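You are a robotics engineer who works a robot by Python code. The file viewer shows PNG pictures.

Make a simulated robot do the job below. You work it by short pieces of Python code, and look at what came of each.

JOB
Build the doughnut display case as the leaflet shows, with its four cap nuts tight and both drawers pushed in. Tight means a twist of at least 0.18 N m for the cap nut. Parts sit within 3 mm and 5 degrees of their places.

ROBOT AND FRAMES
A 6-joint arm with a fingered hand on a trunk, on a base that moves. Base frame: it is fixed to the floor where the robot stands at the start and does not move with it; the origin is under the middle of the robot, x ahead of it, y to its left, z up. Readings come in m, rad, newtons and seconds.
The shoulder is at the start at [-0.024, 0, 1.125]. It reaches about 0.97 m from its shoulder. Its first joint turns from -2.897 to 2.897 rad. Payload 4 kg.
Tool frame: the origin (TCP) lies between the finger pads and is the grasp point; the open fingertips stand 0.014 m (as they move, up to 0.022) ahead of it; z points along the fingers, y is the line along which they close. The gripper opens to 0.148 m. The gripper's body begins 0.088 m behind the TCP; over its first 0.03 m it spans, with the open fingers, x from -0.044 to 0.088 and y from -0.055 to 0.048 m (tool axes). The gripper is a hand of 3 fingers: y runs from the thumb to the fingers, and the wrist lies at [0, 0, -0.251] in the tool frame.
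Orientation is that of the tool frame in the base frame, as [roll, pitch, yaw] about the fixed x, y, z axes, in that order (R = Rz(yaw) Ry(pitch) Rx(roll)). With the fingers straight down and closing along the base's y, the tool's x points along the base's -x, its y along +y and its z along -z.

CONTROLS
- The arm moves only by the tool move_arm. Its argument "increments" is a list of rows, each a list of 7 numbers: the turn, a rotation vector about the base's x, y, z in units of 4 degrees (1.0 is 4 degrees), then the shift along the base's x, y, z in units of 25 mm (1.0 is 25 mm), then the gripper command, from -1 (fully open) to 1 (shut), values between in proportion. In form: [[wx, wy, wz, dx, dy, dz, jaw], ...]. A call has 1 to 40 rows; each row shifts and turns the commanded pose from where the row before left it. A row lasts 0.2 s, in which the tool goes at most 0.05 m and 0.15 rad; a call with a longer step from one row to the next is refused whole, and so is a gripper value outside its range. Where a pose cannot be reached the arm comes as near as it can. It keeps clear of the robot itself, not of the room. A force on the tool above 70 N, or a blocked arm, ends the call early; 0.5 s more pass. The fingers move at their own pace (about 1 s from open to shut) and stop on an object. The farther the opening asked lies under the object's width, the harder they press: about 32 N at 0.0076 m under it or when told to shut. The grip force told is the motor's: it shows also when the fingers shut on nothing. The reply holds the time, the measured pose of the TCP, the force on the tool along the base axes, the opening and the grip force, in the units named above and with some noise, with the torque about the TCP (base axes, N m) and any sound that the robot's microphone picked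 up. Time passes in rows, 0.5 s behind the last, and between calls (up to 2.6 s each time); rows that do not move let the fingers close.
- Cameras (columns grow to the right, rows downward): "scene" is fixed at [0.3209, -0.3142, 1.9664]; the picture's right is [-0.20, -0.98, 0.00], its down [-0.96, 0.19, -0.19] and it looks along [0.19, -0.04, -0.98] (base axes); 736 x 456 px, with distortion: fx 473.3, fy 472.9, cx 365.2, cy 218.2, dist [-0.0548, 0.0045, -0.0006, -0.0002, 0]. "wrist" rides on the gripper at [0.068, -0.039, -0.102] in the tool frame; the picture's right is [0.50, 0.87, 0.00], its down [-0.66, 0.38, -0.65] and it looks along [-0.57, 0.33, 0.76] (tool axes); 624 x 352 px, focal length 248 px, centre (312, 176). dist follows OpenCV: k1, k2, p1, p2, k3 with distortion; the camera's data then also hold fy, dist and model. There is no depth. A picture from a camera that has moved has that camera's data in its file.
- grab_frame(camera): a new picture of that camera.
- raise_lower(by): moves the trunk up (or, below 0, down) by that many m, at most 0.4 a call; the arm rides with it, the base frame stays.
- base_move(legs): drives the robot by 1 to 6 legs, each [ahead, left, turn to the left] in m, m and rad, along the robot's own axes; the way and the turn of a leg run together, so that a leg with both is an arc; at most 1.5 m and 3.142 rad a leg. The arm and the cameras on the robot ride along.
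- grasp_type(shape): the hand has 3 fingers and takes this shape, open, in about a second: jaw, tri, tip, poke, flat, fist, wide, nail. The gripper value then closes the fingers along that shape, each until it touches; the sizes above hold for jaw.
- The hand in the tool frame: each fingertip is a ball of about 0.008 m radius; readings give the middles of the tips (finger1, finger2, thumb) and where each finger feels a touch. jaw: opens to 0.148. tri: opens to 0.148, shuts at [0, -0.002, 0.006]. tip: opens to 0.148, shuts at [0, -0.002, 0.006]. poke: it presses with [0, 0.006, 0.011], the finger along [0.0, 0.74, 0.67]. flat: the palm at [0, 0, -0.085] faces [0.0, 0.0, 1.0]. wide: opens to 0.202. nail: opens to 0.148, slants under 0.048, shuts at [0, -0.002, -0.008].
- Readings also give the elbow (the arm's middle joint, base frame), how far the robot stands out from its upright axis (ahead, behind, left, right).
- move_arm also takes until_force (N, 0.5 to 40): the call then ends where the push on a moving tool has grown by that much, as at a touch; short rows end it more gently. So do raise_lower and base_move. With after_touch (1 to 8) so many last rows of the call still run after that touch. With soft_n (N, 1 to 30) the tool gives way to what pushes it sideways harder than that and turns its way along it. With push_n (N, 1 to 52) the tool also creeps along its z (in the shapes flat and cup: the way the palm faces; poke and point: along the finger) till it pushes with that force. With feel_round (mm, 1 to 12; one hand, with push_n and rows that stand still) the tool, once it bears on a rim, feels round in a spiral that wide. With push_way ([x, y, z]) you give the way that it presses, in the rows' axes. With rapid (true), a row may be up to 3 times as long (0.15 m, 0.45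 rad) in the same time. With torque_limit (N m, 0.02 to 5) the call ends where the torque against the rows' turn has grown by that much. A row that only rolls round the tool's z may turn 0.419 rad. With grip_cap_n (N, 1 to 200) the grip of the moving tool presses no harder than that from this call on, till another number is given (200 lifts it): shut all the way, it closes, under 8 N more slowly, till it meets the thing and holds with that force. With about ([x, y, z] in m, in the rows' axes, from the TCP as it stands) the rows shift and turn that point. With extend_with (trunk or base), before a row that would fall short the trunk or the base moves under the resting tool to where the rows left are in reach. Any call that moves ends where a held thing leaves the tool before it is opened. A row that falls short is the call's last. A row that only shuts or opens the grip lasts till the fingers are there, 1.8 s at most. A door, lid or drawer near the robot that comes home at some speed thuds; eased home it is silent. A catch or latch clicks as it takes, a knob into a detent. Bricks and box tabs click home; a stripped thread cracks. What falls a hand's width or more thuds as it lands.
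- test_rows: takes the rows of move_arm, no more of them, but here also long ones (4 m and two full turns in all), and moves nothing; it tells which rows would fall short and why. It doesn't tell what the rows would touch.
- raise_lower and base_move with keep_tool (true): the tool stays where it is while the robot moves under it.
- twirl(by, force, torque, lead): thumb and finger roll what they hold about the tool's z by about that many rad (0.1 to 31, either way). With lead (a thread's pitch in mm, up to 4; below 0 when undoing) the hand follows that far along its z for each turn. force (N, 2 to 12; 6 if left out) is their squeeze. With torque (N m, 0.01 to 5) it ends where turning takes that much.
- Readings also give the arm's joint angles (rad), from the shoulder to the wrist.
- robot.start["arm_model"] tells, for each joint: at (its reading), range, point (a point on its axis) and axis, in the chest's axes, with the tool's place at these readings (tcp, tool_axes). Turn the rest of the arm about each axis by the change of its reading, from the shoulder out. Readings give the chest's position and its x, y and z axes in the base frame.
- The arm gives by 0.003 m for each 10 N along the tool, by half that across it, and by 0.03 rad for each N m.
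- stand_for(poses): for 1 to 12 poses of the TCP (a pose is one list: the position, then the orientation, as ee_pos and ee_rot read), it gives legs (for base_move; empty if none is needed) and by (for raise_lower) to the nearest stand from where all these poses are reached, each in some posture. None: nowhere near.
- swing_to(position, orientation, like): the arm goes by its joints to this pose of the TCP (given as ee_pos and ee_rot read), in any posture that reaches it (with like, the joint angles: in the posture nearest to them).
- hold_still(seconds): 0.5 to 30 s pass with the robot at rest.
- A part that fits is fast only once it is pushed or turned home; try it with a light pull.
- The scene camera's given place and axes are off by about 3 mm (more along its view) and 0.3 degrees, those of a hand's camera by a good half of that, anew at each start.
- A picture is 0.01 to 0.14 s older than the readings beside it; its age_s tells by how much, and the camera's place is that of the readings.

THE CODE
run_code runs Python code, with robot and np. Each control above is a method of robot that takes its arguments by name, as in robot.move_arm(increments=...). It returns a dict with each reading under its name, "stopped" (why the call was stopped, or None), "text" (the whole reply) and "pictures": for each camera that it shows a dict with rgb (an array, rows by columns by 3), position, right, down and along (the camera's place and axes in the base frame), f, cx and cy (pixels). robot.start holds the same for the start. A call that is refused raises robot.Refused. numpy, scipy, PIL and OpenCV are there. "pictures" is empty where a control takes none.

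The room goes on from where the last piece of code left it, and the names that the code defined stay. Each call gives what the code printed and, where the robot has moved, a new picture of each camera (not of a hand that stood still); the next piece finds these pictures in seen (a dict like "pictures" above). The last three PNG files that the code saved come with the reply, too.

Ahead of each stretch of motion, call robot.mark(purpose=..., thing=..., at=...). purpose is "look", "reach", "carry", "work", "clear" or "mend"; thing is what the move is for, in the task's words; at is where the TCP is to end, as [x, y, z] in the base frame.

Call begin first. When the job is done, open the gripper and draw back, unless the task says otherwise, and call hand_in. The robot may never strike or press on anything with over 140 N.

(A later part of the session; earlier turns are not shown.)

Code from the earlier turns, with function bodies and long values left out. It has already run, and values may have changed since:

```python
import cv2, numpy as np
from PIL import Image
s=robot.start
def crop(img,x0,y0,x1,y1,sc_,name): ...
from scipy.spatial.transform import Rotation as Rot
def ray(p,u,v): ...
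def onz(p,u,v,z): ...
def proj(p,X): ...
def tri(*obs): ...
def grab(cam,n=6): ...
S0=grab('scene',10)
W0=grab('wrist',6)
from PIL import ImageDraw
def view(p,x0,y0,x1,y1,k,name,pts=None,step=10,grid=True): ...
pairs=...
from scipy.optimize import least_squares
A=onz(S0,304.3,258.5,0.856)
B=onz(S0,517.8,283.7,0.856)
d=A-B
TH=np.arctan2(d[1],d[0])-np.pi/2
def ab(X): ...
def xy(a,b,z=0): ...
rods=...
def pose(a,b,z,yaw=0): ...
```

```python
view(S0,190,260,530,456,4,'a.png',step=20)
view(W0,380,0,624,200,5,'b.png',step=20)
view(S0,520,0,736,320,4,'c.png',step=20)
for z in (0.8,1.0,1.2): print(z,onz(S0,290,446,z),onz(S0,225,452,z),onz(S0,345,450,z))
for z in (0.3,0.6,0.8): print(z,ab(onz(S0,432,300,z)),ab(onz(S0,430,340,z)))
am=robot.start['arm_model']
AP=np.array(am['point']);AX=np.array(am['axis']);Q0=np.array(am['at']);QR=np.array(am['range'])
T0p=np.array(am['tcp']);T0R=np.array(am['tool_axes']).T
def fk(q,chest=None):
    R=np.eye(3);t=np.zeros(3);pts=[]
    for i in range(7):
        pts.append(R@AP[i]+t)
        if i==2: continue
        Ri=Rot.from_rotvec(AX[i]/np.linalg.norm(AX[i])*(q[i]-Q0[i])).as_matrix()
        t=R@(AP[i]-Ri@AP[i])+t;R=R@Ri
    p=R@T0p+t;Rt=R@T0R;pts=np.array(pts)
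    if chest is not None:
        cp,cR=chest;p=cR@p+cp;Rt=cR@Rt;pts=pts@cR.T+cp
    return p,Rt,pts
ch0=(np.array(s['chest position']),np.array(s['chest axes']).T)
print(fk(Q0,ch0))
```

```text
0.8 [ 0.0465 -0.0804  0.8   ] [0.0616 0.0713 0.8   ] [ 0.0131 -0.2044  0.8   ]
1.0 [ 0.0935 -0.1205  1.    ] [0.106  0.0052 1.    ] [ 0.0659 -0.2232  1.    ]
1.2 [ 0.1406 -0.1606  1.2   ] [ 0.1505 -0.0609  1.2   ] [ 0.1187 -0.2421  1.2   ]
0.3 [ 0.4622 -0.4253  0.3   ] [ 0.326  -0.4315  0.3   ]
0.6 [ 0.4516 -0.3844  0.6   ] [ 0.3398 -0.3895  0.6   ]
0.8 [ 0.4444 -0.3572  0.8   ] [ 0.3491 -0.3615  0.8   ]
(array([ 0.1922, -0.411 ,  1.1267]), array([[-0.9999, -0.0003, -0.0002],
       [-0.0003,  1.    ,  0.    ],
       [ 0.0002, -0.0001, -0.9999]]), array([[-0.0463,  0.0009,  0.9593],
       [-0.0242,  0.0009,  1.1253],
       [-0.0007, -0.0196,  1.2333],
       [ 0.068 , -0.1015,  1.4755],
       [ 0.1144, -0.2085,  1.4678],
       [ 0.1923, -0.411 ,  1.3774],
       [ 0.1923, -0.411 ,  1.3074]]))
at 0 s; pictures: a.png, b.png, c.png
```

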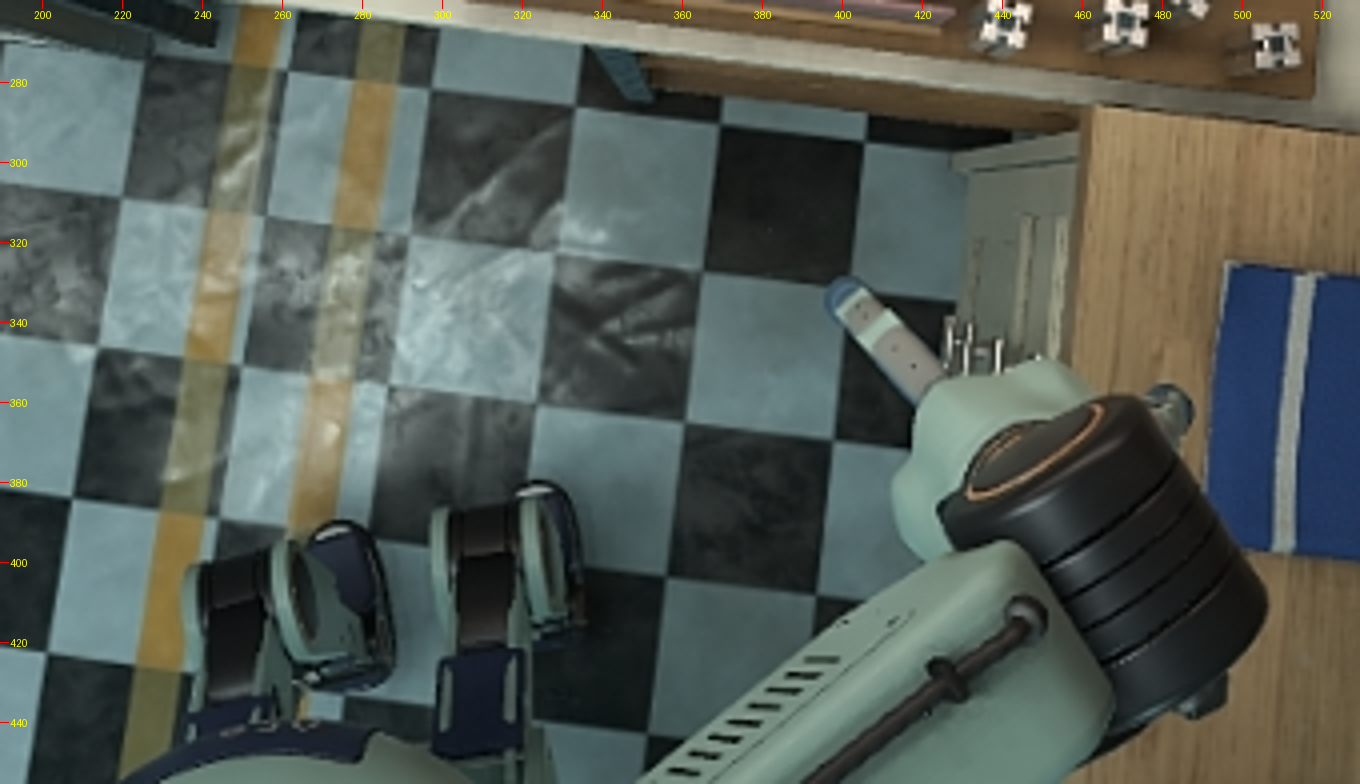

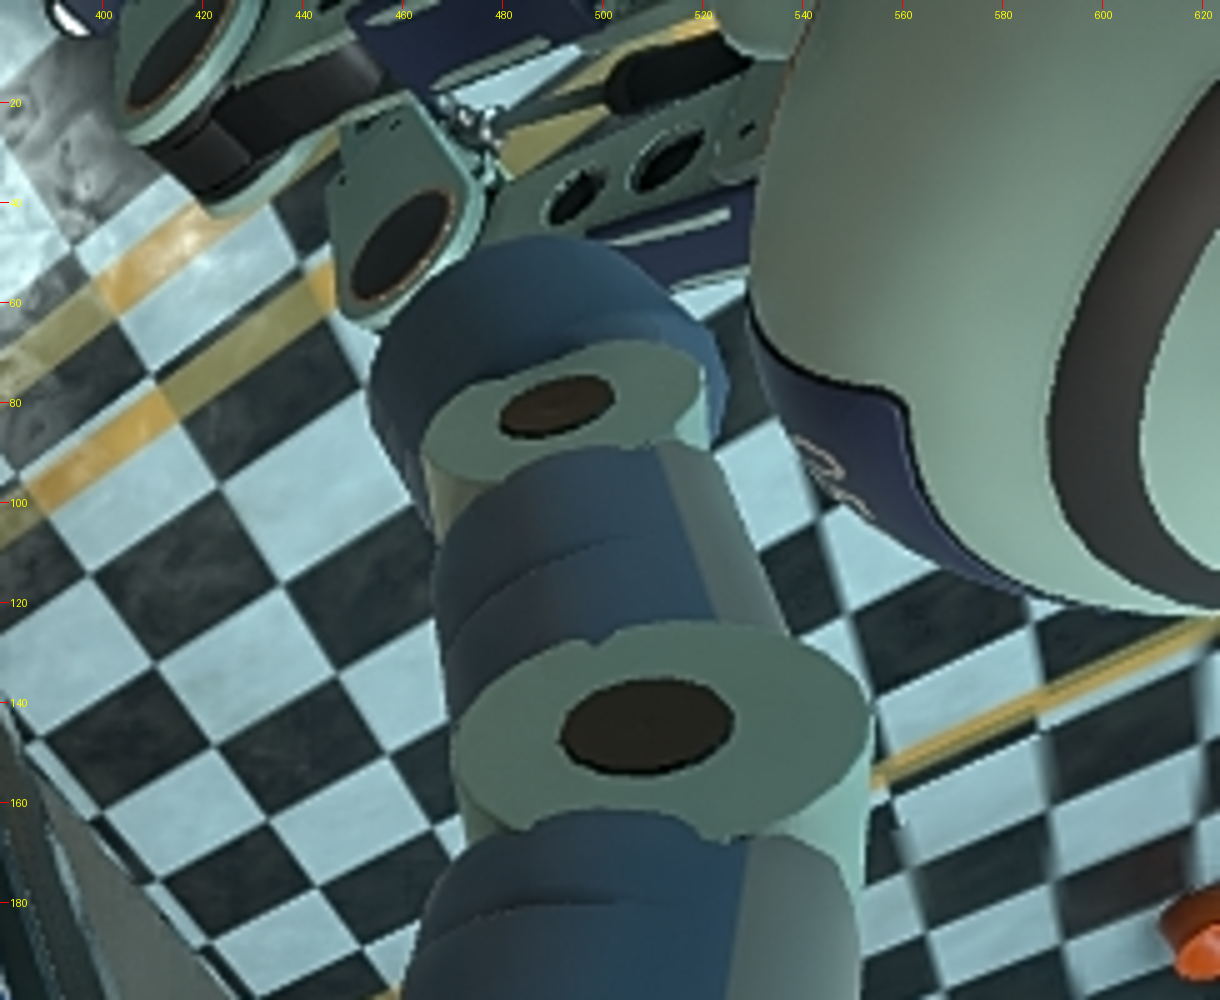

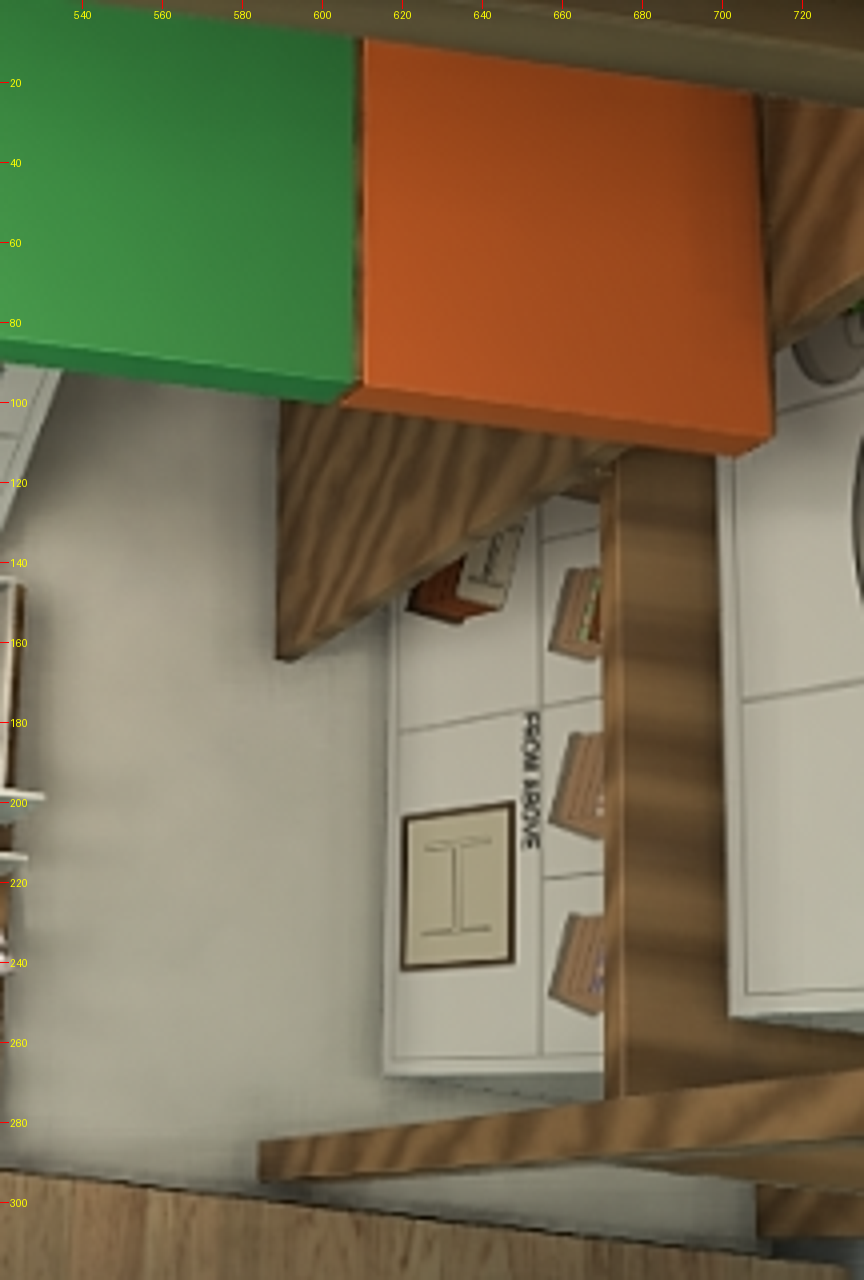

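```python
def Rz(a): return Rot.from_euler('z',a).as_matrix()
RD=np.diag([-1.,1,-1])
def Rdown(psi): return Rz(TH+psi)@RD      # psi: yaw against the counter frame
def tilt(R,az,ang):
    # lean the fingers' direction toward counter azimuth az by ang
    d=np.array([np.cos(TH+az),np.sin(TH+az),0]);ax=np.cross([0,0,-1],d)
    return Rot.from_rotvec(ax*ang).as_matrix()@R
def chest_at(a,b,h=None):
    h=TH if h is None else h
    return (xy(a,b)+Rz(h)@np.array([-0.052,0,1.1293]),Rz(h)@ch0[1])
def ik(p,R,chest,q0):
    idx=[0,1,3,4,5,6]
    def f(x):
        q=np.zeros(7);q[idx]=x;pp,RR,_=fk(q,chest)
        return np.r_[pp-p,0.2*Rot.from_matrix(RR@R.T).as_rotvec()]
    x0=np.clip(np.array(q0)[idx],QR[idx,0]+1e-3,QR[idx,1]-1e-3)
    r=least_squares(f,x0,bounds=(QR[idx,0],QR[idx,1]))
    q=np.zeros(7);q[idx]=r.x
    return q,np.linalg.norm(r.fun)
D=np.radians
qn=np.array([0,.5,0,1.5,0,1.1,0])
for st in [(0.25,0.0),(0.28,0.0)]:
    ch=chest_at(*st);print(st)
    for n,P in dict(G=(.594,-.515,.925),rodFR=(.6,0,1.11),rodBL=(.756,.217,1.11),rodBL2=(.756,.217,.93),nut1=(.884,.052,.87),nut3=(.96,.048,.87),nut4=(1.02,.03,.87),lid=(.74,-.183,.92)).items():
        q,e=ik(xy(*P),Rdown(-np.pi/2),ch,qn);pts=fk(q,ch)[2]
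        print(n,q,round(e,4),'elbow',ab(pts[3]),'wrist',ab(pts[5]))
print(tri((S0,293.4,74),(W0,238.3,292)), ab(onz(W0,219,295,0.872)))
```

```text
(0.25, 0.0)
G [ 0.9655  0.8313  0.      1.2195  0.128   1.0186 -1.0289] 0.0 elbow [ 0.4279 -0.2485  1.3248] wrist [ 0.5939 -0.5151  1.1757]
rodFR [ 0.0002 -0.093   0.      2.0467  0.      1.0552 -0.0002] 0.0 elbow [0.2806 0.     1.4979] wrist [ 0.6    -0.0001  1.3607]
rodBL [-0.4149  0.4315  0.      1.3094 -0.0557  1.2796  0.4276] 0.0 elbow [0.444  0.0771 1.4235] wrist [0.756  0.2169 1.3607]
rodBL2 [-0.3977  0.6244  0.      1.5239 -0.067   0.8719  0.4377] 0.0 elbow [0.4932 0.0968 1.3739] wrist [0.756  0.2169 1.1807]
nut1 [-0.0796  0.933   0.      1.0698 -0.0125  1.0065  0.0855] 0.0 elbow [0.5728 0.0258 1.2733] wrist [0.884  0.0519 1.1207]
nut3 [-0.0659  1.3436  0.      0.211  -0.0088  1.4305  0.0663] 0.0062 elbow [0.6032 0.0246 1.1229] wrist [0.9501 0.0472 1.1206]
nut4 [-0.038   1.3478  0.      0.211  -0.0052  1.2828  0.0383] 0.0431 elbow [0.6038 0.0143 1.1212] wrist [0.9511 0.0273 1.1175]
lid [ 0.3498  0.5787  0.      1.6457  0.0636  0.7934 -0.3917] 0.0 elbow [ 0.4868 -0.0811  1.386 ] wrist [ 0.74   -0.1831  1.1707]
(0.28, 0.0)
G [ 1.0056  0.7897  0.      1.3122  0.1355  0.9726 -1.0783] 0.0 elbow [ 0.4444 -0.2471  1.3391] wrist [ 0.5939 -0.5151  1.1757]
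rodFR [ 0.0002 -0.1698  0.      2.1326  0.      1.046  -0.0002] 0.0 elbow [0.2819 0.     1.5009] wrist [ 0.6    -0.0001  1.3607]
rodBL [-0.4383  0.3544  0.      1.4377 -0.0596  1.2298  0.4549] 0.0 elbow [0.451  0.0703 1.4404] wrist [0.756  0.2169 1.3607]
rodBL2 [-0.4194  0.5645  0.      1.644  -0.0742  0.8131  0.4671] 0.0 elbow [0.5073 0.0947 1.3906] wrist [0.756  0.2169 1.1807]
nut1 [-0.0834  0.8474  0.      1.2509 -0.014   0.911   0.0911] 0.0 elbow [0.5888 0.0255 1.3024] wrist [0.884  0.0519 1.1207]
nut3 [-0.0687  1.1173  0.      0.683  -0.0097  1.2089  0.0715] 0.0 elbow [0.6242 0.0243 1.2074] wrist [0.96   0.0479 1.1207]
nut4 [-0.0395  1.3448  0.      0.211  -0.0053  1.3585  0.0398] 0.0243 elbow [0.6337 0.0148 1.1224] wrist [0.9811 0.0284 1.1197]
lid [ 0.37    0.5221  0.      1.7601  0.0712  0.7368 -0.4198] 0.0 elbow [ 0.5012 -0.0794  1.4011] wrist [ 0.74   -0.1831  1.1707]
(array([ 0.9278, -0.2539,  0.8717]), [0.0024, 0.0024]) [1.0259 0.0181 0.872 ]
at 0 s; pictures: none, as the robot has not moved
```

```python
ST={}
def upd(r,show=True):
    global last
    last=r
    ST['p']=np.array(r['ee_pos']);ST['R']=Rot.from_euler('xyz',r['ee_rot']).as_matrix()
    ST['q']=np.array(r['joint angles']);ST['ch']=(np.array(r['chest position']),np.array(r['chest axes']).T)
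    if show: print('t',r['clock'],'stop',r['stopped'],'| ab',ab(ST['p']),'F',r['ft_force'],'T',r['ft_torque'],'gap',r['finger_gap'],'grip',r['gripper_force'])
    return r
robot.mark(purpose='reach',thing='posts of the display case',at=list(xy(.46,-.41,1.126)))
r=upd(robot.base_move(legs=[[0.268,-0.043,float(TH)]]))
print(r['text'])
```

```text
t 6.5 stop stopped in leg 1: the robot was blocked (the scanner: something stands in the base's way); the commanded pose is now the measured one | ab [ 0.4508 -0.4082  1.1276] F [0.8, 0.9, 0.5] T [0.03, -0.01, -0.02] gap 0.1479 grip 0.0
clock: 6.5
ee_pos: [0.3009, -0.5285, 1.1276]
ee_rot: [-3.142, 0.002, 2.839]
ft_force: [0.8, 0.9, 0.5]
ft_torque: [0.03, -0.01, -0.02]
finger_gap: 0.1479
gripper_force: 0.0
shape: jaw
fingertips: [[0.071, 0.0408, 0.0059], [-0.0706, 0.0411, 0.006], [0.0005, -0.0821, 0.0059]]
joint angles: [1.155, 0.201, 0.0, 1.714, 0.131, 1.176, -2.775]
elbow: [0.2778, -0.1948, 1.4781]
trunk travel left (down, up): [-0.275, 0.042]
robot x, y, heading: [0.2406, -0.0776, -0.302]
stands out: [0.275, 0.278, 0.36, 0.503]
chest position: [0.19, -0.0601, 1.131]
chest axes: [[0.9461, -0.2955, -0.1322], [0.2981, 0.9545, 0.0], [0.1262, -0.0394, 0.9912]]
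stops so far: 1
stopped in leg 1: the robot was blocked (the scanner: something stands in the base's way); the commanded pose is now the measured one
at 6 s; pictures: scene, wrist
```

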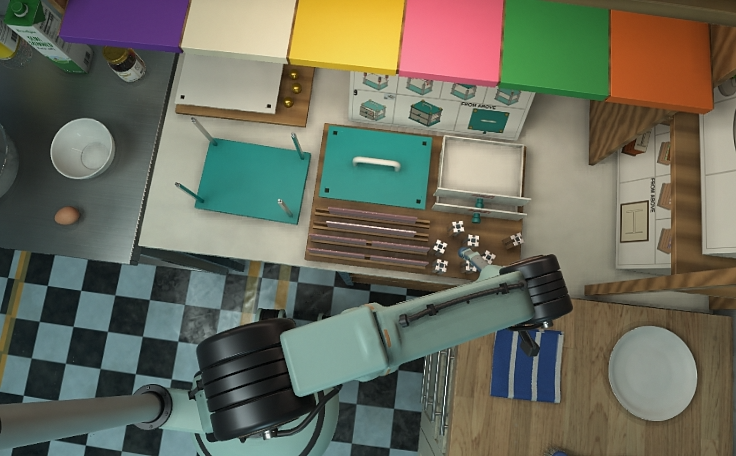

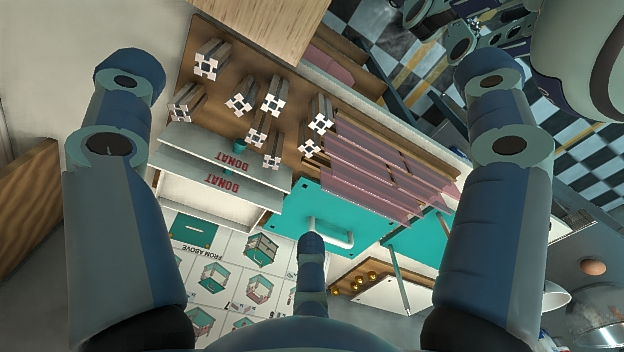

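```python
from scipy.spatial.transform import Slerp
W1=grab('wrist',6)
JAW=[-1.0]
def jaw_for(g): return float(np.clip(1-2*g/0.148,-1,1))
def plan(wps,v=0.04,w=0.125,blend=0.03,ease=True,start=None):
    """wps: list of (p,R,jaw); R/jaw None keeps. Smooth path with rounded corners -> rows"""
    p0,R0=(ST['p'],ST['R']) if start is None else start
    P=[np.array(p0,float)];Rs=[R0];J=[JAW[0]]
    for wp in wps:
        P.append(np.array(wp[0],float));Rs.append(Rs[-1] if len(wp)<2 or wp[1] is None else wp[1]);J.append(J[-1] if len(wp)<3 or wp[2] is None else wp[2])
    P=np.array(P);n=len(P)-1
    L=np.array([max(np.linalg.norm(P[i+1]-P[i]),Rot.from_matrix(Rs[i+1]@Rs[i].T).magnitude()*v/w,1e-5) for i in range(n)])
    S=np.r_[0,np.cumsum(L)];sl=Slerp(S,Rot.from_matrix(Rs))
    lin=lambda s_:np.array([np.interp(s_,S,P[:,k]) for k in range(3)])
    def pos(s_):
        for i in range(1,n):
            b=min(blend,L[i-1]/2,L[i]/2)
            if abs(s_-S[i])<b:
                t=(s_-S[i]+b)/(2*b);return (1-t)**2*lin(S[i]-b)+2*t*(1-t)*P[i]+t*t*lin(S[i]+b)
        return lin(s_)
    N=max(1,int(np.ceil(S[-1]/v-1e-6)))
    if ease and N>=2:
        while True:
            wt=np.ones(N+1);wt[0]=.5;wt[-1]=.35
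            if N>=3: wt[-2]=.75
            if S[-1]/wt.sum()<=v*1.001: break
            N+=1
    else: wt=np.ones(N)
    ss=np.clip(np.cumsum(wt)/wt.sum()*S[-1],0,S[-1])
    rows=[];pp=P[0];RR=Rs[0];poses=[]
    for s_ in ss:
        p=pos(s_);R=sl(s_).as_matrix()
        rows.append([float(x) for x in np.r_[Rot.from_matrix(R@RR.T).as_rotvec()/D(4),(p-pp)/0.025,np.interp(s_,S,J)]]);pp=p;RR=R;poses.append((p,R))
    plan.poses=poses
    return rows
def check(rows,show=True):
    q=ST['q'].copy();worst=0;qs=[]
    for p,R in plan.poses:
        q,e=ik(p,R,ST['ch'],q);worst=max(worst,e);qs.append(q)
    qs=np.array(qs)
    if show: print('rows',len(rows),'ik err',round(worst,4),'q end',q,'max step',np.abs(np.diff(np.vstack([ST['q'],qs]),axis=0)).max().round(2),'|',robot.test_rows(increments=rows[:40])['text'])
    return worst
def run(rows,**kw):
    r=None
    for i in range(0,len(rows),40):
        r=robot.move_arm(increments=rows[i:i+40],**kw);JAW[0]=rows[min(i+39,len(rows)-1)][6]
        upd(r)
        if r['stopped']: break
    return r
def go(wps,v=0.04,w=0.125,blend=0.03,ease=True,**kw): return run(plan(wps,v,w,blend,ease),**kw)
CAMT=np.array([0.068,-0.039,-0.102])
R=tilt(Rdown(D(-30)),0,D(50));p=xy(.54,-.31,1.09)-R@CAMT;print(ab(p))
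rows=plan([(p,R)]);e=check(rows)
if e<0.002:
    robot.mark(purpose='look',thing='leaflet',at=list(p));run(rows)
    W2=grab('wrist',10)
    view(dict(rgb=W2['rgb'][::-1,::-1].copy()),140,60,490,352,4,'a.png',grid=False)
```

```text
[ 0.6685 -0.3102  1.0845]
rows 10 ik err 0.0122 q end [ 0.9424  0.1938  0.      2.0856  1.3807  0.7405 -3.002 ] max step 0.21 | would fall short: row 9 (row 9: joint 6 at its end (1 is at the shoulder); short by 0.01 m and 0.052 rad; another posture of the arm reaches the last pose; with extend_with the robot looks for a place from which the rows are in reach)
fingertips at the last pose, as now bent (base frame): [[0.541, -0.428, 1.049], [0.594, -0.52, 1.143], [0.497, -0.563, 1.049]]
at 6 s; pictures: scene, wrist
```

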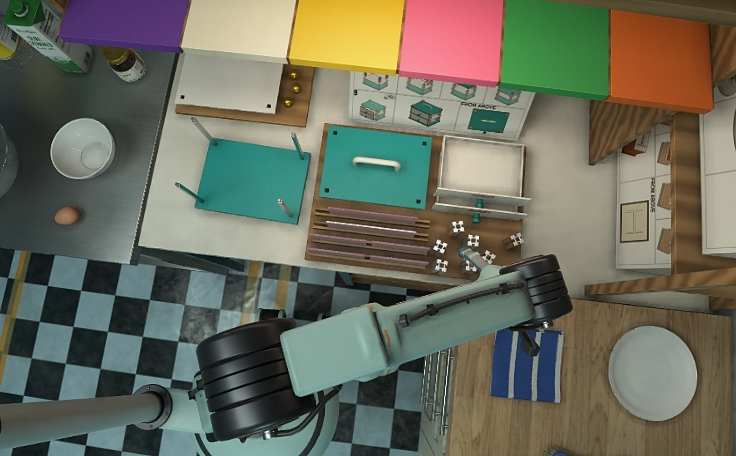

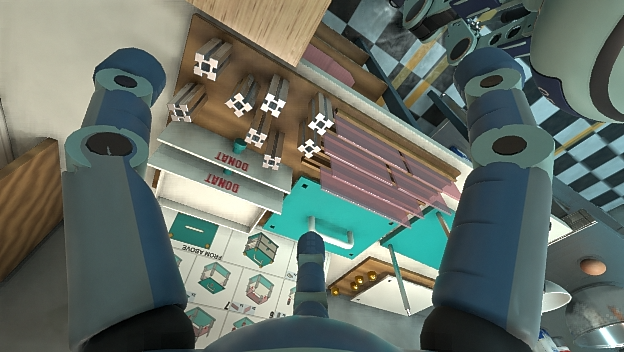

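```python
R=tilt(Rdown(D(-45)),D(-10),D(50));p=xy(.55,-.26,1.09)-R@CAMT;print(ab(p))
rows=plan([(p,R)]);e=check(rows)
if e<0.002:
    robot.mark(purpose='look',thing='leaflet',at=list(p));run(rows)
    W2=grab('wrist',10)
    view(dict(rgb=W2['rgb'][::-1,::-1].copy()),140,60,490,352,4,'a.png',grid=False)
```

```text
[ 0.6751 -0.2892  1.0842]
rows 11 ik err 0.0055 q end [ 0.839   0.1122  0.      2.2177  1.6505  0.5495 -3.002 ] max step 0.25 | would fall short: row 11 (row 11: joint 6 at its end (1 is at the shoulder); short by 0.006 m and 0.035 rad; another posture of the arm reaches the last pose; with extend_with the robot looks for a place from which the rows are in reach)
fingertips at the last pose, as now bent (base frame): [[0.572, -0.41, 1.053], [0.599, -0.517, 1.142], [0.498, -0.531, 1.044]]
at 6 s; pictures: scene, wrist
```

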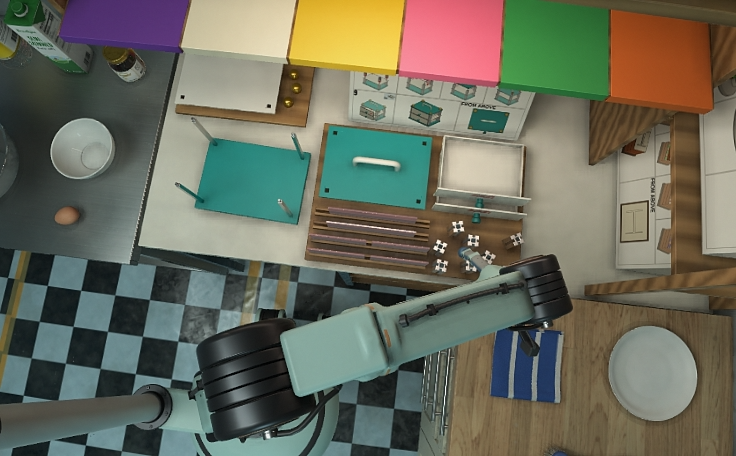

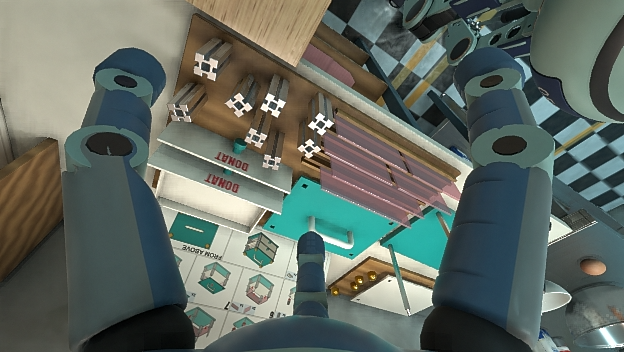

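```python
R=tilt(Rdown(D(-55)),D(0),D(46));p=xy(.55,-.26,1.09)-R@CAMT;print(ab(p))
rows=plan([(p,R)]);e=check(rows)
if e<0.002:
    robot.mark(purpose='look',thing='leaflet',at=list(p));run(rows)
    W2=grab('wrist',10)
    view(dict(rgb=W2['rgb'][::-1,::-1].copy()),140,60,490,352,4,'a.png',grid=False)
```

```text
[ 0.6727 -0.2933  1.0702]
rows 12 ik err 0.0 q end [ 0.8934  0.1892  0.      2.14    1.4454  0.6755 -2.642 ] max step 0.17 | every row is in reach
fingertips at the last pose, as now bent (base frame): [[0.574, -0.409, 1.06], [0.591, -0.538, 1.119], [0.494, -0.519, 1.017]]
t 9.3 stop None | ab [ 0.6739 -0.2903  1.0688] F [0.5, 0.4, -0.7] T [0.0, 0.04, 0.0] gap 0.1479 grip 0.1
at 9 s; pictures: scene, wrist, a.png
```

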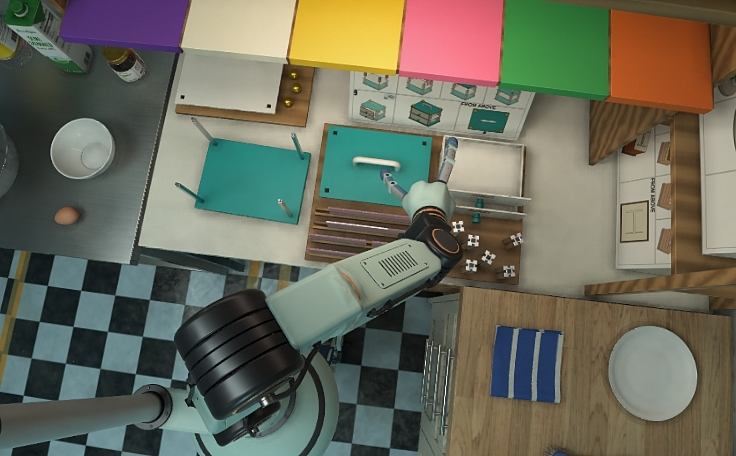

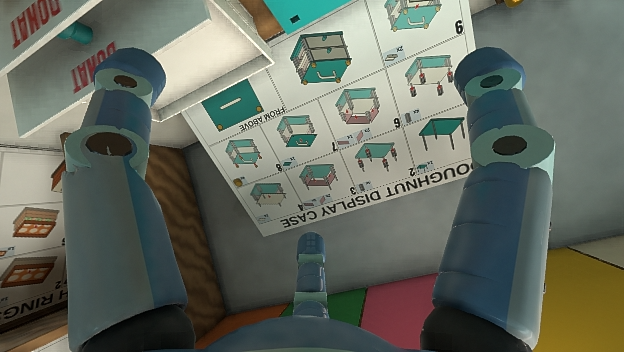

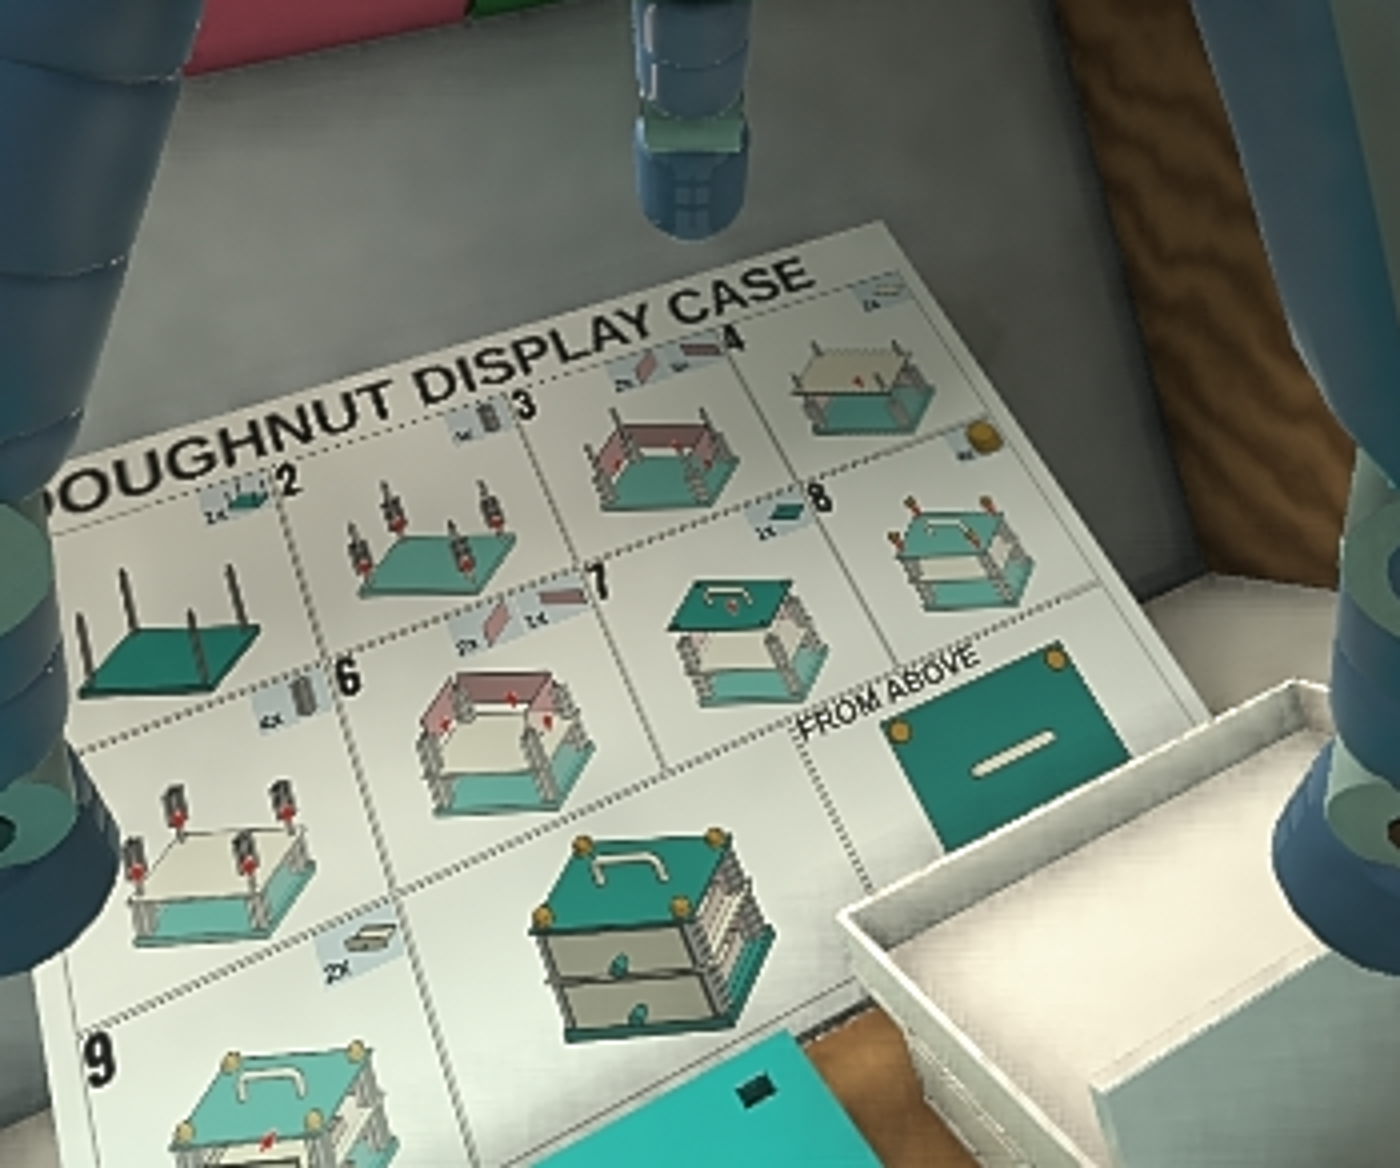

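```python
view(W2,180,230,624,352,3,'a.png',step=20)
def onplane(p,u,v,n,c):
    o,d=ray(p,u,v);n=np.array(n);return o+d*(c-o@n)/(d@n)
NA=xy(1,0);NB=xy(0,1)
print('wall foot',ab(onz(W2,182,148,.85)),ab(onz(W2,500,5,.85)),ab(onz(W0,203,287,.85)))
for aw in (1.05,1.07):
  for n,w,sc_ in [('green/pink',(367,288),(500,80)),('yellow/cream',(565,248),(288,57))]:
    X=onplane(W2,*w,NA,aw);print(n,ab(X),'front',ab(onplane(S0,*sc_,NB,ab(X)[1])))
print('green/orange back',ab(onplane(S0,610,9,NA,1.05)))
view(W1,150,0,470,250,4.5,'b.png')
```

```text
wall foot [ 1.0664 -0.7167  0.85  ] [1.0783 0.0276 0.85  ] [ 1.0622 -0.0261  0.85  ]
green/pink [ 1.05   -0.3629  1.2777] front [ 0.7703 -0.3629  1.2994]
yellow/cream [ 1.05   -0.0362  1.2775] front [ 0.7647 -0.0362  1.308 ]
green/pink [ 1.07   -0.3672  1.2853] front [ 0.7798 -0.3672  1.2822]
yellow/cream [ 1.07   -0.0274  1.2851] front [ 0.7845 -0.0274  1.2721]
green/orange back [ 1.05   -0.6196  1.1308]
at 9 s; pictures: a.png, b.png
```

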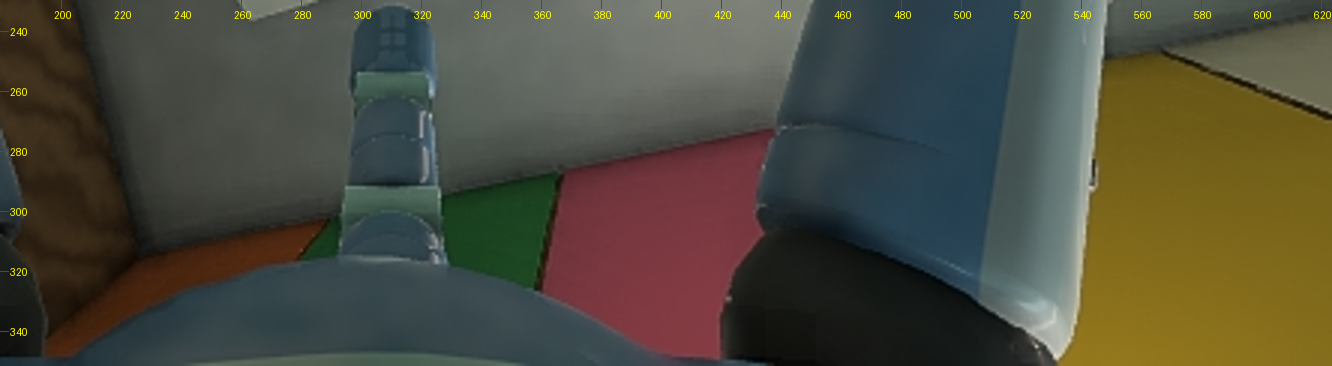

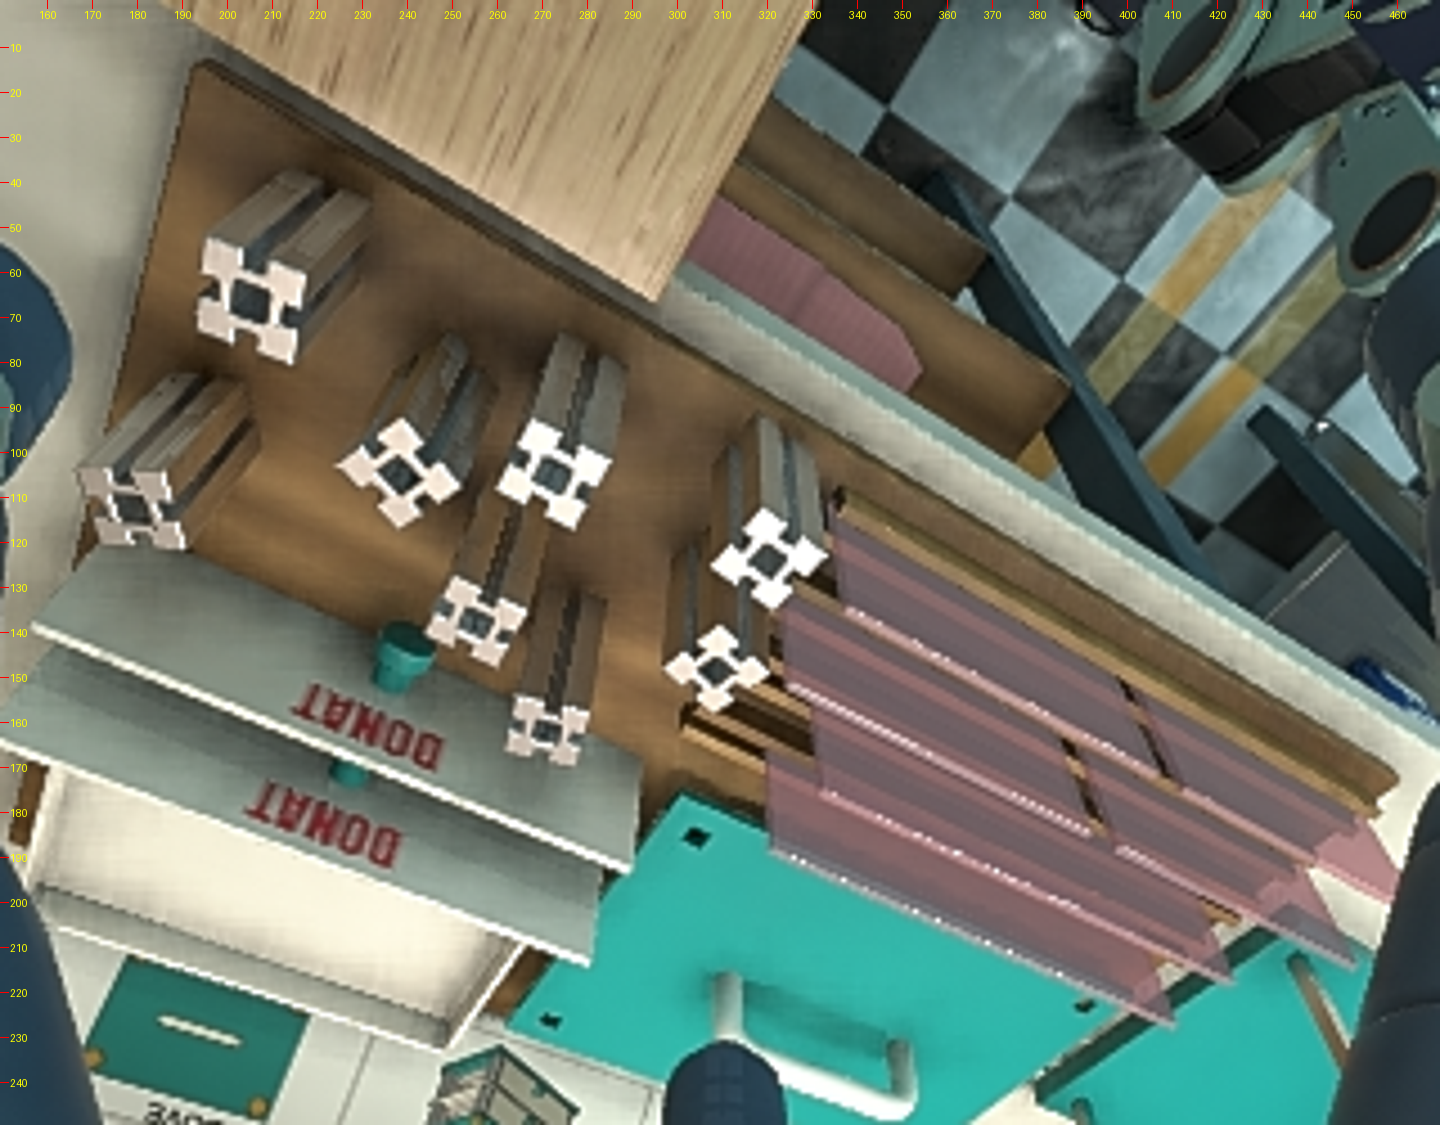

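```python
for b_,px in [(-0.0274,[(566,248.3),(622,269.5)]),(-0.3672,[(367,288),(359.5,326)])]:
    print([ab(onplane(W2,*q,NB,b_)) for q in px])
for z in (1.25,1.27,1.29): print(z,ab(onz(S0,288,63,z)),ab(onz(S0,182,52,z)),ab(onz(S0,500,85,z)))
def ortho(p,a0,a1,b0,b1,z,res=0.00025,interp=cv2.INTER_CUBIC):
    A=np.arange(a1,a0,-res);B=np.arange(b1,b0,-res)
    BB,AA=np.meshgrid(B,A)
    X=np.stack([AA*np.cos(TH)-BB*np.sin(TH),AA*np.sin(TH)+BB*np.cos(TH),np.full_like(AA,z)],-1).reshape(-1,3)
    uv=proj(p,X).reshape(AA.shape+(2,)).astype(np.float32)
    return cv2.remap(p['rgb'],uv[...,0],uv[...,1],interp)
def oview(p,a0,a1,b0,b1,z,res=0.00025,step=0.01,pts=None,polys=None):
    im=Image.fromarray(ortho(p,a0,a1,b0,b1,z,res));d=ImageDraw.Draw(im)
    for a in np.arange(np.ceil(a0/step),a1/step)*step:
        Y=(a1-a)/res;d.line([0,Y,8,Y],fill=(255,0,0));d.text((10,Y-5),'%.0f'%(a*1000),fill=(255,255,0))
    for b in np.arange(np.ceil(b0/step),b1/step)*step:
        X=(b1-b)/res;d.line([X,0,X,8],fill=(255,0,0));d.text((X-10,9),'%.0f'%(b*1000),fill=(255,255,0))
    for q in (pts if pts is not None else []):
        X=(b1-q[1])/res;Y=(a1-q[0])/res;d.line([X-4,Y,X+4,Y],fill=(255,0,0));d.line([X,Y-4,X,Y+4],fill=(255,0,0))
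    for pl in (polys or []):
        d.line([((b1-q[1])/res,(a1-q[0])/res) for q in list(pl)+[pl[0]]],fill=(255,0,0))
    return im
def stack(ims,name,horiz=False):
    W=sum(i.width for i in ims) if horiz else max(i.width for i in ims);H=max(i.height for i in ims) if horiz else sum(i.height for i in ims)
    o=Image.new('RGB',(W,H));k=0
    for i in ims:
        o.paste(i,(k,0) if horiz else (0,k));k+=i.width if horiz else i.height
    o.save(name)
stack([oview(p_,.49,.63,-.55,-.32,.934,0.0002) for p_ in (S0,W1)],'a.png')
```

```text
[array([ 1.0675, -0.0274,  1.2849]), array([ 0.9643, -0.0274,  1.2839])]
[array([ 1.0701, -0.3672,  1.2854]), array([ 0.9332, -0.3672,  1.2852])]
1.25 [ 0.7857 -0.0237  1.25  ] [0.7865 0.1575 1.25  ] [ 0.7885 -0.3756  1.25  ]
1.27 [ 0.775  -0.0285  1.27  ] [0.7758 0.1475 1.27  ] [ 0.7778 -0.3707  1.27  ]
1.29 [ 0.7644 -0.0334  1.29  ] [0.7651 0.1376 1.29  ] [ 0.767  -0.3657  1.29  ]
at 9 s; pictures: a.png
```

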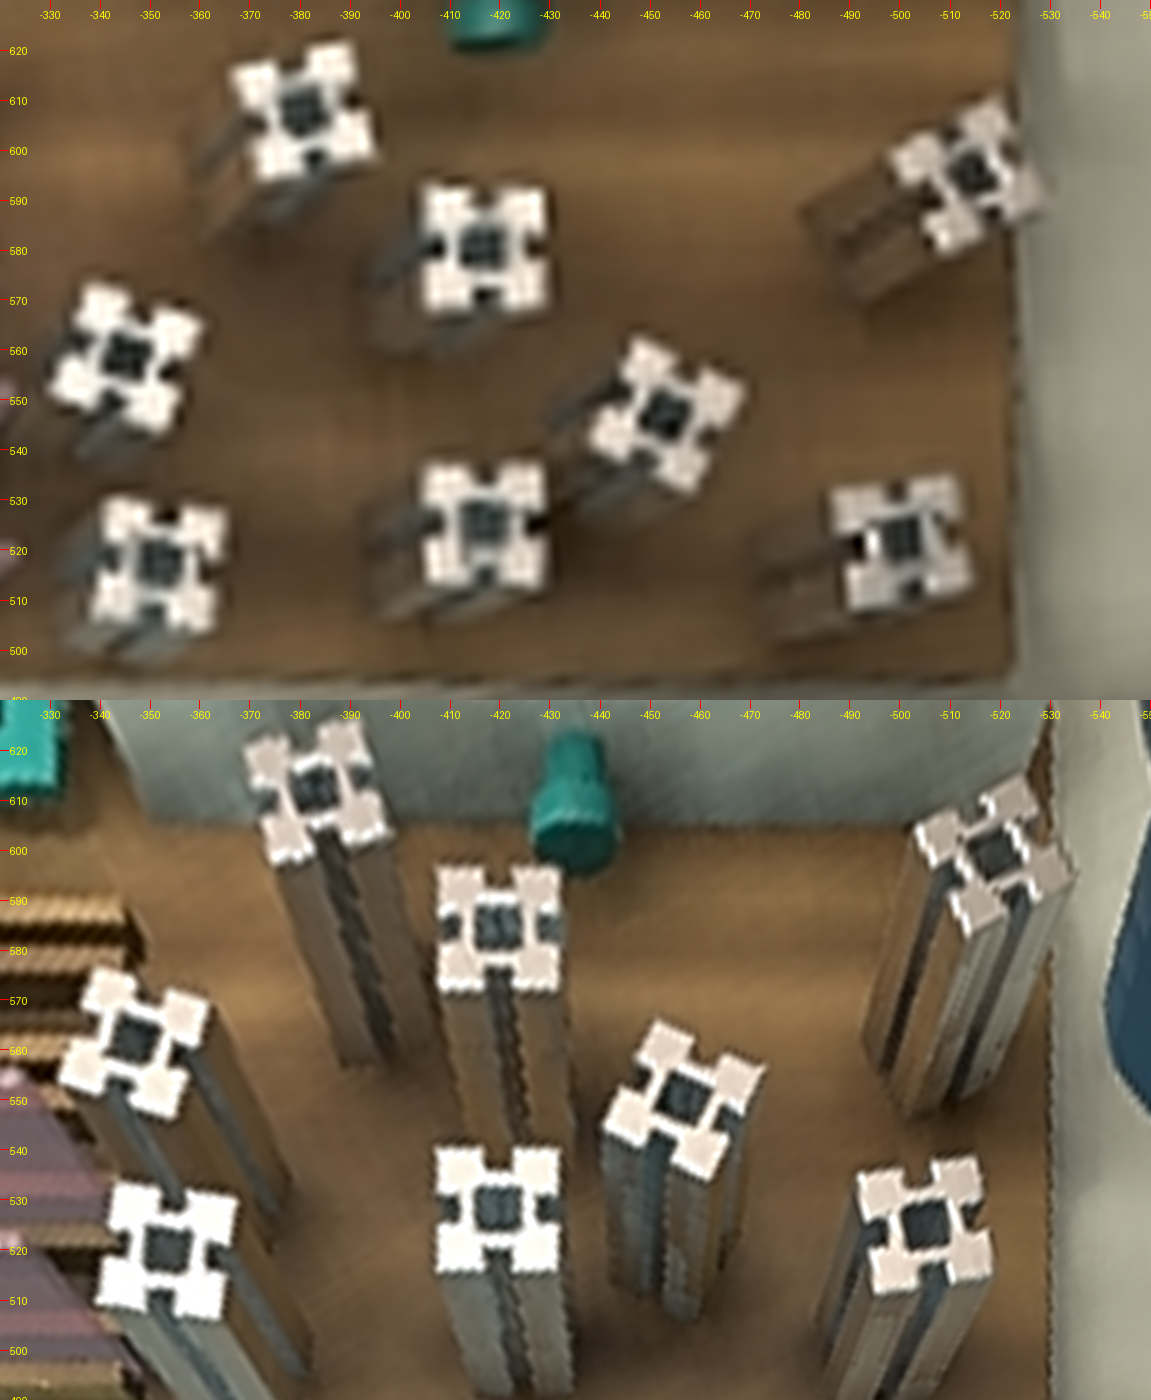

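```python
for i in range(4):
    f=robot.grab_frame(camera='wrist');p_=f['pictures']['wrist'];print(p_['position'],p_['along'],p_['right'],p_['age_s'])
print(last['text'])
print(last['pictures']['wrist']['position'],seen['wrist']['position'])
def camR(p): return np.stack([p['right'],p['down'],p['along']],1)
for rr,pp in ((s,s['pictures']['wrist']),(s,W0),(r,r['pictures']['wrist']),(r,W1),(last,last['pictures']['wrist']),(last,W2)):
    R=Rot.from_euler('xyz',rr['ee_rot']).as_matrix();print(R.T@(pp['position']-np.array(rr['ee_pos'])),(R.T@camR(pp)).T.ravel())
print(fk(ST['q'],ST['ch'])[0],ST['p'])
```

```text
[ 0.4439 -0.4161  1.0877] [ 0.8219 -0.5601 -0.104 ] [0.5626 0.7695 0.3021] 0.04
[ 0.4439 -0.4161  1.0877] [ 0.8219 -0.5601 -0.104 ] [0.5626 0.7695 0.3021] 0.04
[ 0.4439 -0.4161  1.0877] [ 0.8219 -0.5601 -0.104 ] [0.5626 0.7695 0.3021] 0.04
[ 0.4439 -0.4161  1.0877] [ 0.8219 -0.5601 -0.104 ] [0.5626 0.7695 0.3021] 0.04
clock: 9.3
ee_pos: [0.5496, -0.4862, 1.0688]
ee_rot: [2.441, 0.426, 1.708]
ft_force: [0.5, 0.4, -0.7]
ft_torque: [0.0, 0.04, 0.0]
finger_gap: 0.1479
gripper_force: 0.1
shape: jaw
fingertips: [[0.071, 0.0408, 0.0059], [-0.0706, 0.0411, 0.006], [0.0005, -0.0821, 0.0059]]
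joint angles: [0.885, 0.185, 0.0, 2.143, 1.443, 0.668, -2.635]
elbow: [0.3002, -0.182, 1.4732]
joints allow a turn about the tool's z of: [5.585, -0.349]
trunk travel left (down, up): [-0.275, 0.042]
robot x, y, heading: [0.2406, -0.0776, -0.302]
stands out: [0.485, 0.278, 0.36, 0.358]
chest position: [0.19, -0.0602, 1.131]
chest axes: [[0.9461, -0.2955, -0.1323], [0.2981, 0.9545, 0.0], [0.1262, -0.0394, 0.9912]]
stops so far: 1
Traceback (most recent call last):
  File "code14", line 5, in <module>
    print(last['pictures']['wrist']['position'],seen['wrist']['position'])
          ~~~~~~~~~~~~~~~~^^^^^^^^^
KeyError: 'wrist'
at 9 s; pictures: none, as the robot has not moved
```

```python
def camR(p): return np.stack([p['right'],p['down'],p['along']],1)
print(seen.keys(),[ (k,v['position']) for k,v in seen.items()])
for rr,pp in ((s,s['pictures']['wrist']),(s,W0),(r,W1),(last,W2)):
    R=Rot.from_euler('xyz',rr['ee_rot']).as_matrix();print(R.T@(pp['position']-np.array(rr['ee_pos'])),(R.T@camR(pp)).T.ravel())
print(fk(ST['q'],ST['ch'])[0],ST['p'])
print('cmd',p,ab(p), Rot.from_matrix(ST['R']@plan.poses[-1][1].T).as_rotvec())
```

```text
dict_keys(['scene', 'wrist']) [('scene', array([ 0.3209, -0.3142,  1.9664])), ('wrist', array([ 0.4439, -0.4161,  1.0877]))]
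[ 0.0698 -0.0402 -0.1011] [ 0.5013  0.8653 -0.0008 -0.655   0.3789 -0.6538 -0.5654  0.3282  0.7567]
[ 0.0698 -0.0402 -0.1011] [ 0.5013  0.8653 -0.0008 -0.655   0.3789 -0.6538 -0.5654  0.3282  0.7567]
[ 0.066  -0.0374 -0.1023] [ 0.499   0.8666 -0.0009 -0.6579  0.3782 -0.6512 -0.5641  0.3255  0.759 ]
[ 0.0686 -0.0393 -0.101 ] [ 0.4992  0.8664  0.0003 -0.6571  0.3791 -0.6515 -0.5646  0.325   0.7587]
[ 0.5494 -0.4862  1.07  ] [ 0.5496 -0.4862  1.0688]
cmd [ 0.5475 -0.4887  1.0702] [ 0.6727 -0.2933  1.0702] [-0.001   0.0025  0.0008]
at 9 s; pictures: none, as the robot has not moved
```

```python
for i in range(4):
    rr=robot.hold_still(seconds=0.5);p_=robot.grab_frame(camera='wrist')['pictures']['wrist']
    R=Rot.from_euler('xyz',rr['ee_rot']).as_matrix()
    print(rr['ee_pos'],rr['ee_rot'],rr['ft_force'],rr['ft_torque'],p_['position'],p_['along'],R.T@(p_['position']-np.array(rr['ee_pos'])),rr['joint angles'],rr['chest position'])
upd(rr)
```

```text
[0.5495, -0.4862, 1.069] [2.439, 0.424, 1.709] [-1.0, 0.0, 0.7] [0.0, -0.01, 0.0] [ 0.4437 -0.4161  1.0878] [ 0.8224 -0.5594 -0.1033] [ 0.0688 -0.0392 -0.1009] [0.887, 0.185, 0.0, 2.143, 1.443, 0.67, -2.637] [0.19, -0.0601, 1.131]
[0.5495, -0.4862, 1.069] [2.439, 0.424, 1.709] [0.0, 0.3, 0.4] [0.02, -0.02, 0.01] [ 0.4437 -0.4162  1.0878] [ 0.8225 -0.5593 -0.1033] [ 0.0687 -0.0392 -0.1009] [0.887, 0.185, 0.0, 2.143, 1.443, 0.67, -2.637] [0.19, -0.0601, 1.131]
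[0.5495, -0.4862, 1.069] [2.439, 0.424, 1.709] [-0.5, 0.2, 0.2] [0.01, 0.01, 0.03] [ 0.4437 -0.4162  1.0878] [ 0.8225 -0.5593 -0.1033] [ 0.0687 -0.0392 -0.1009] [0.887, 0.185, 0.0, 2.143, 1.443, 0.67, -2.637] [0.19, -0.0601, 1.131]
[0.5495, -0.4862, 1.069] [2.439, 0.424, 1.709] [-0.6, -0.7, -0.2] [0.01, -0.04, -0.01] [ 0.4437 -0.4162  1.0878] [ 0.8225 -0.5593 -0.1033] [ 0.0687 -0.0392 -0.1009] [0.887, 0.185, 0.0, 2.143, 1.443, 0.67, -2.637] [0.19, -0.0601, 1.131]
t 11.3 stop None | ab [ 0.6738 -0.2904  1.069 ] F [-0.6, -0.7, -0.2] T [0.01, -0.04, -0.01] gap 0.1479 grip 0.1
at 11 s; pictures: scene, wrist
```

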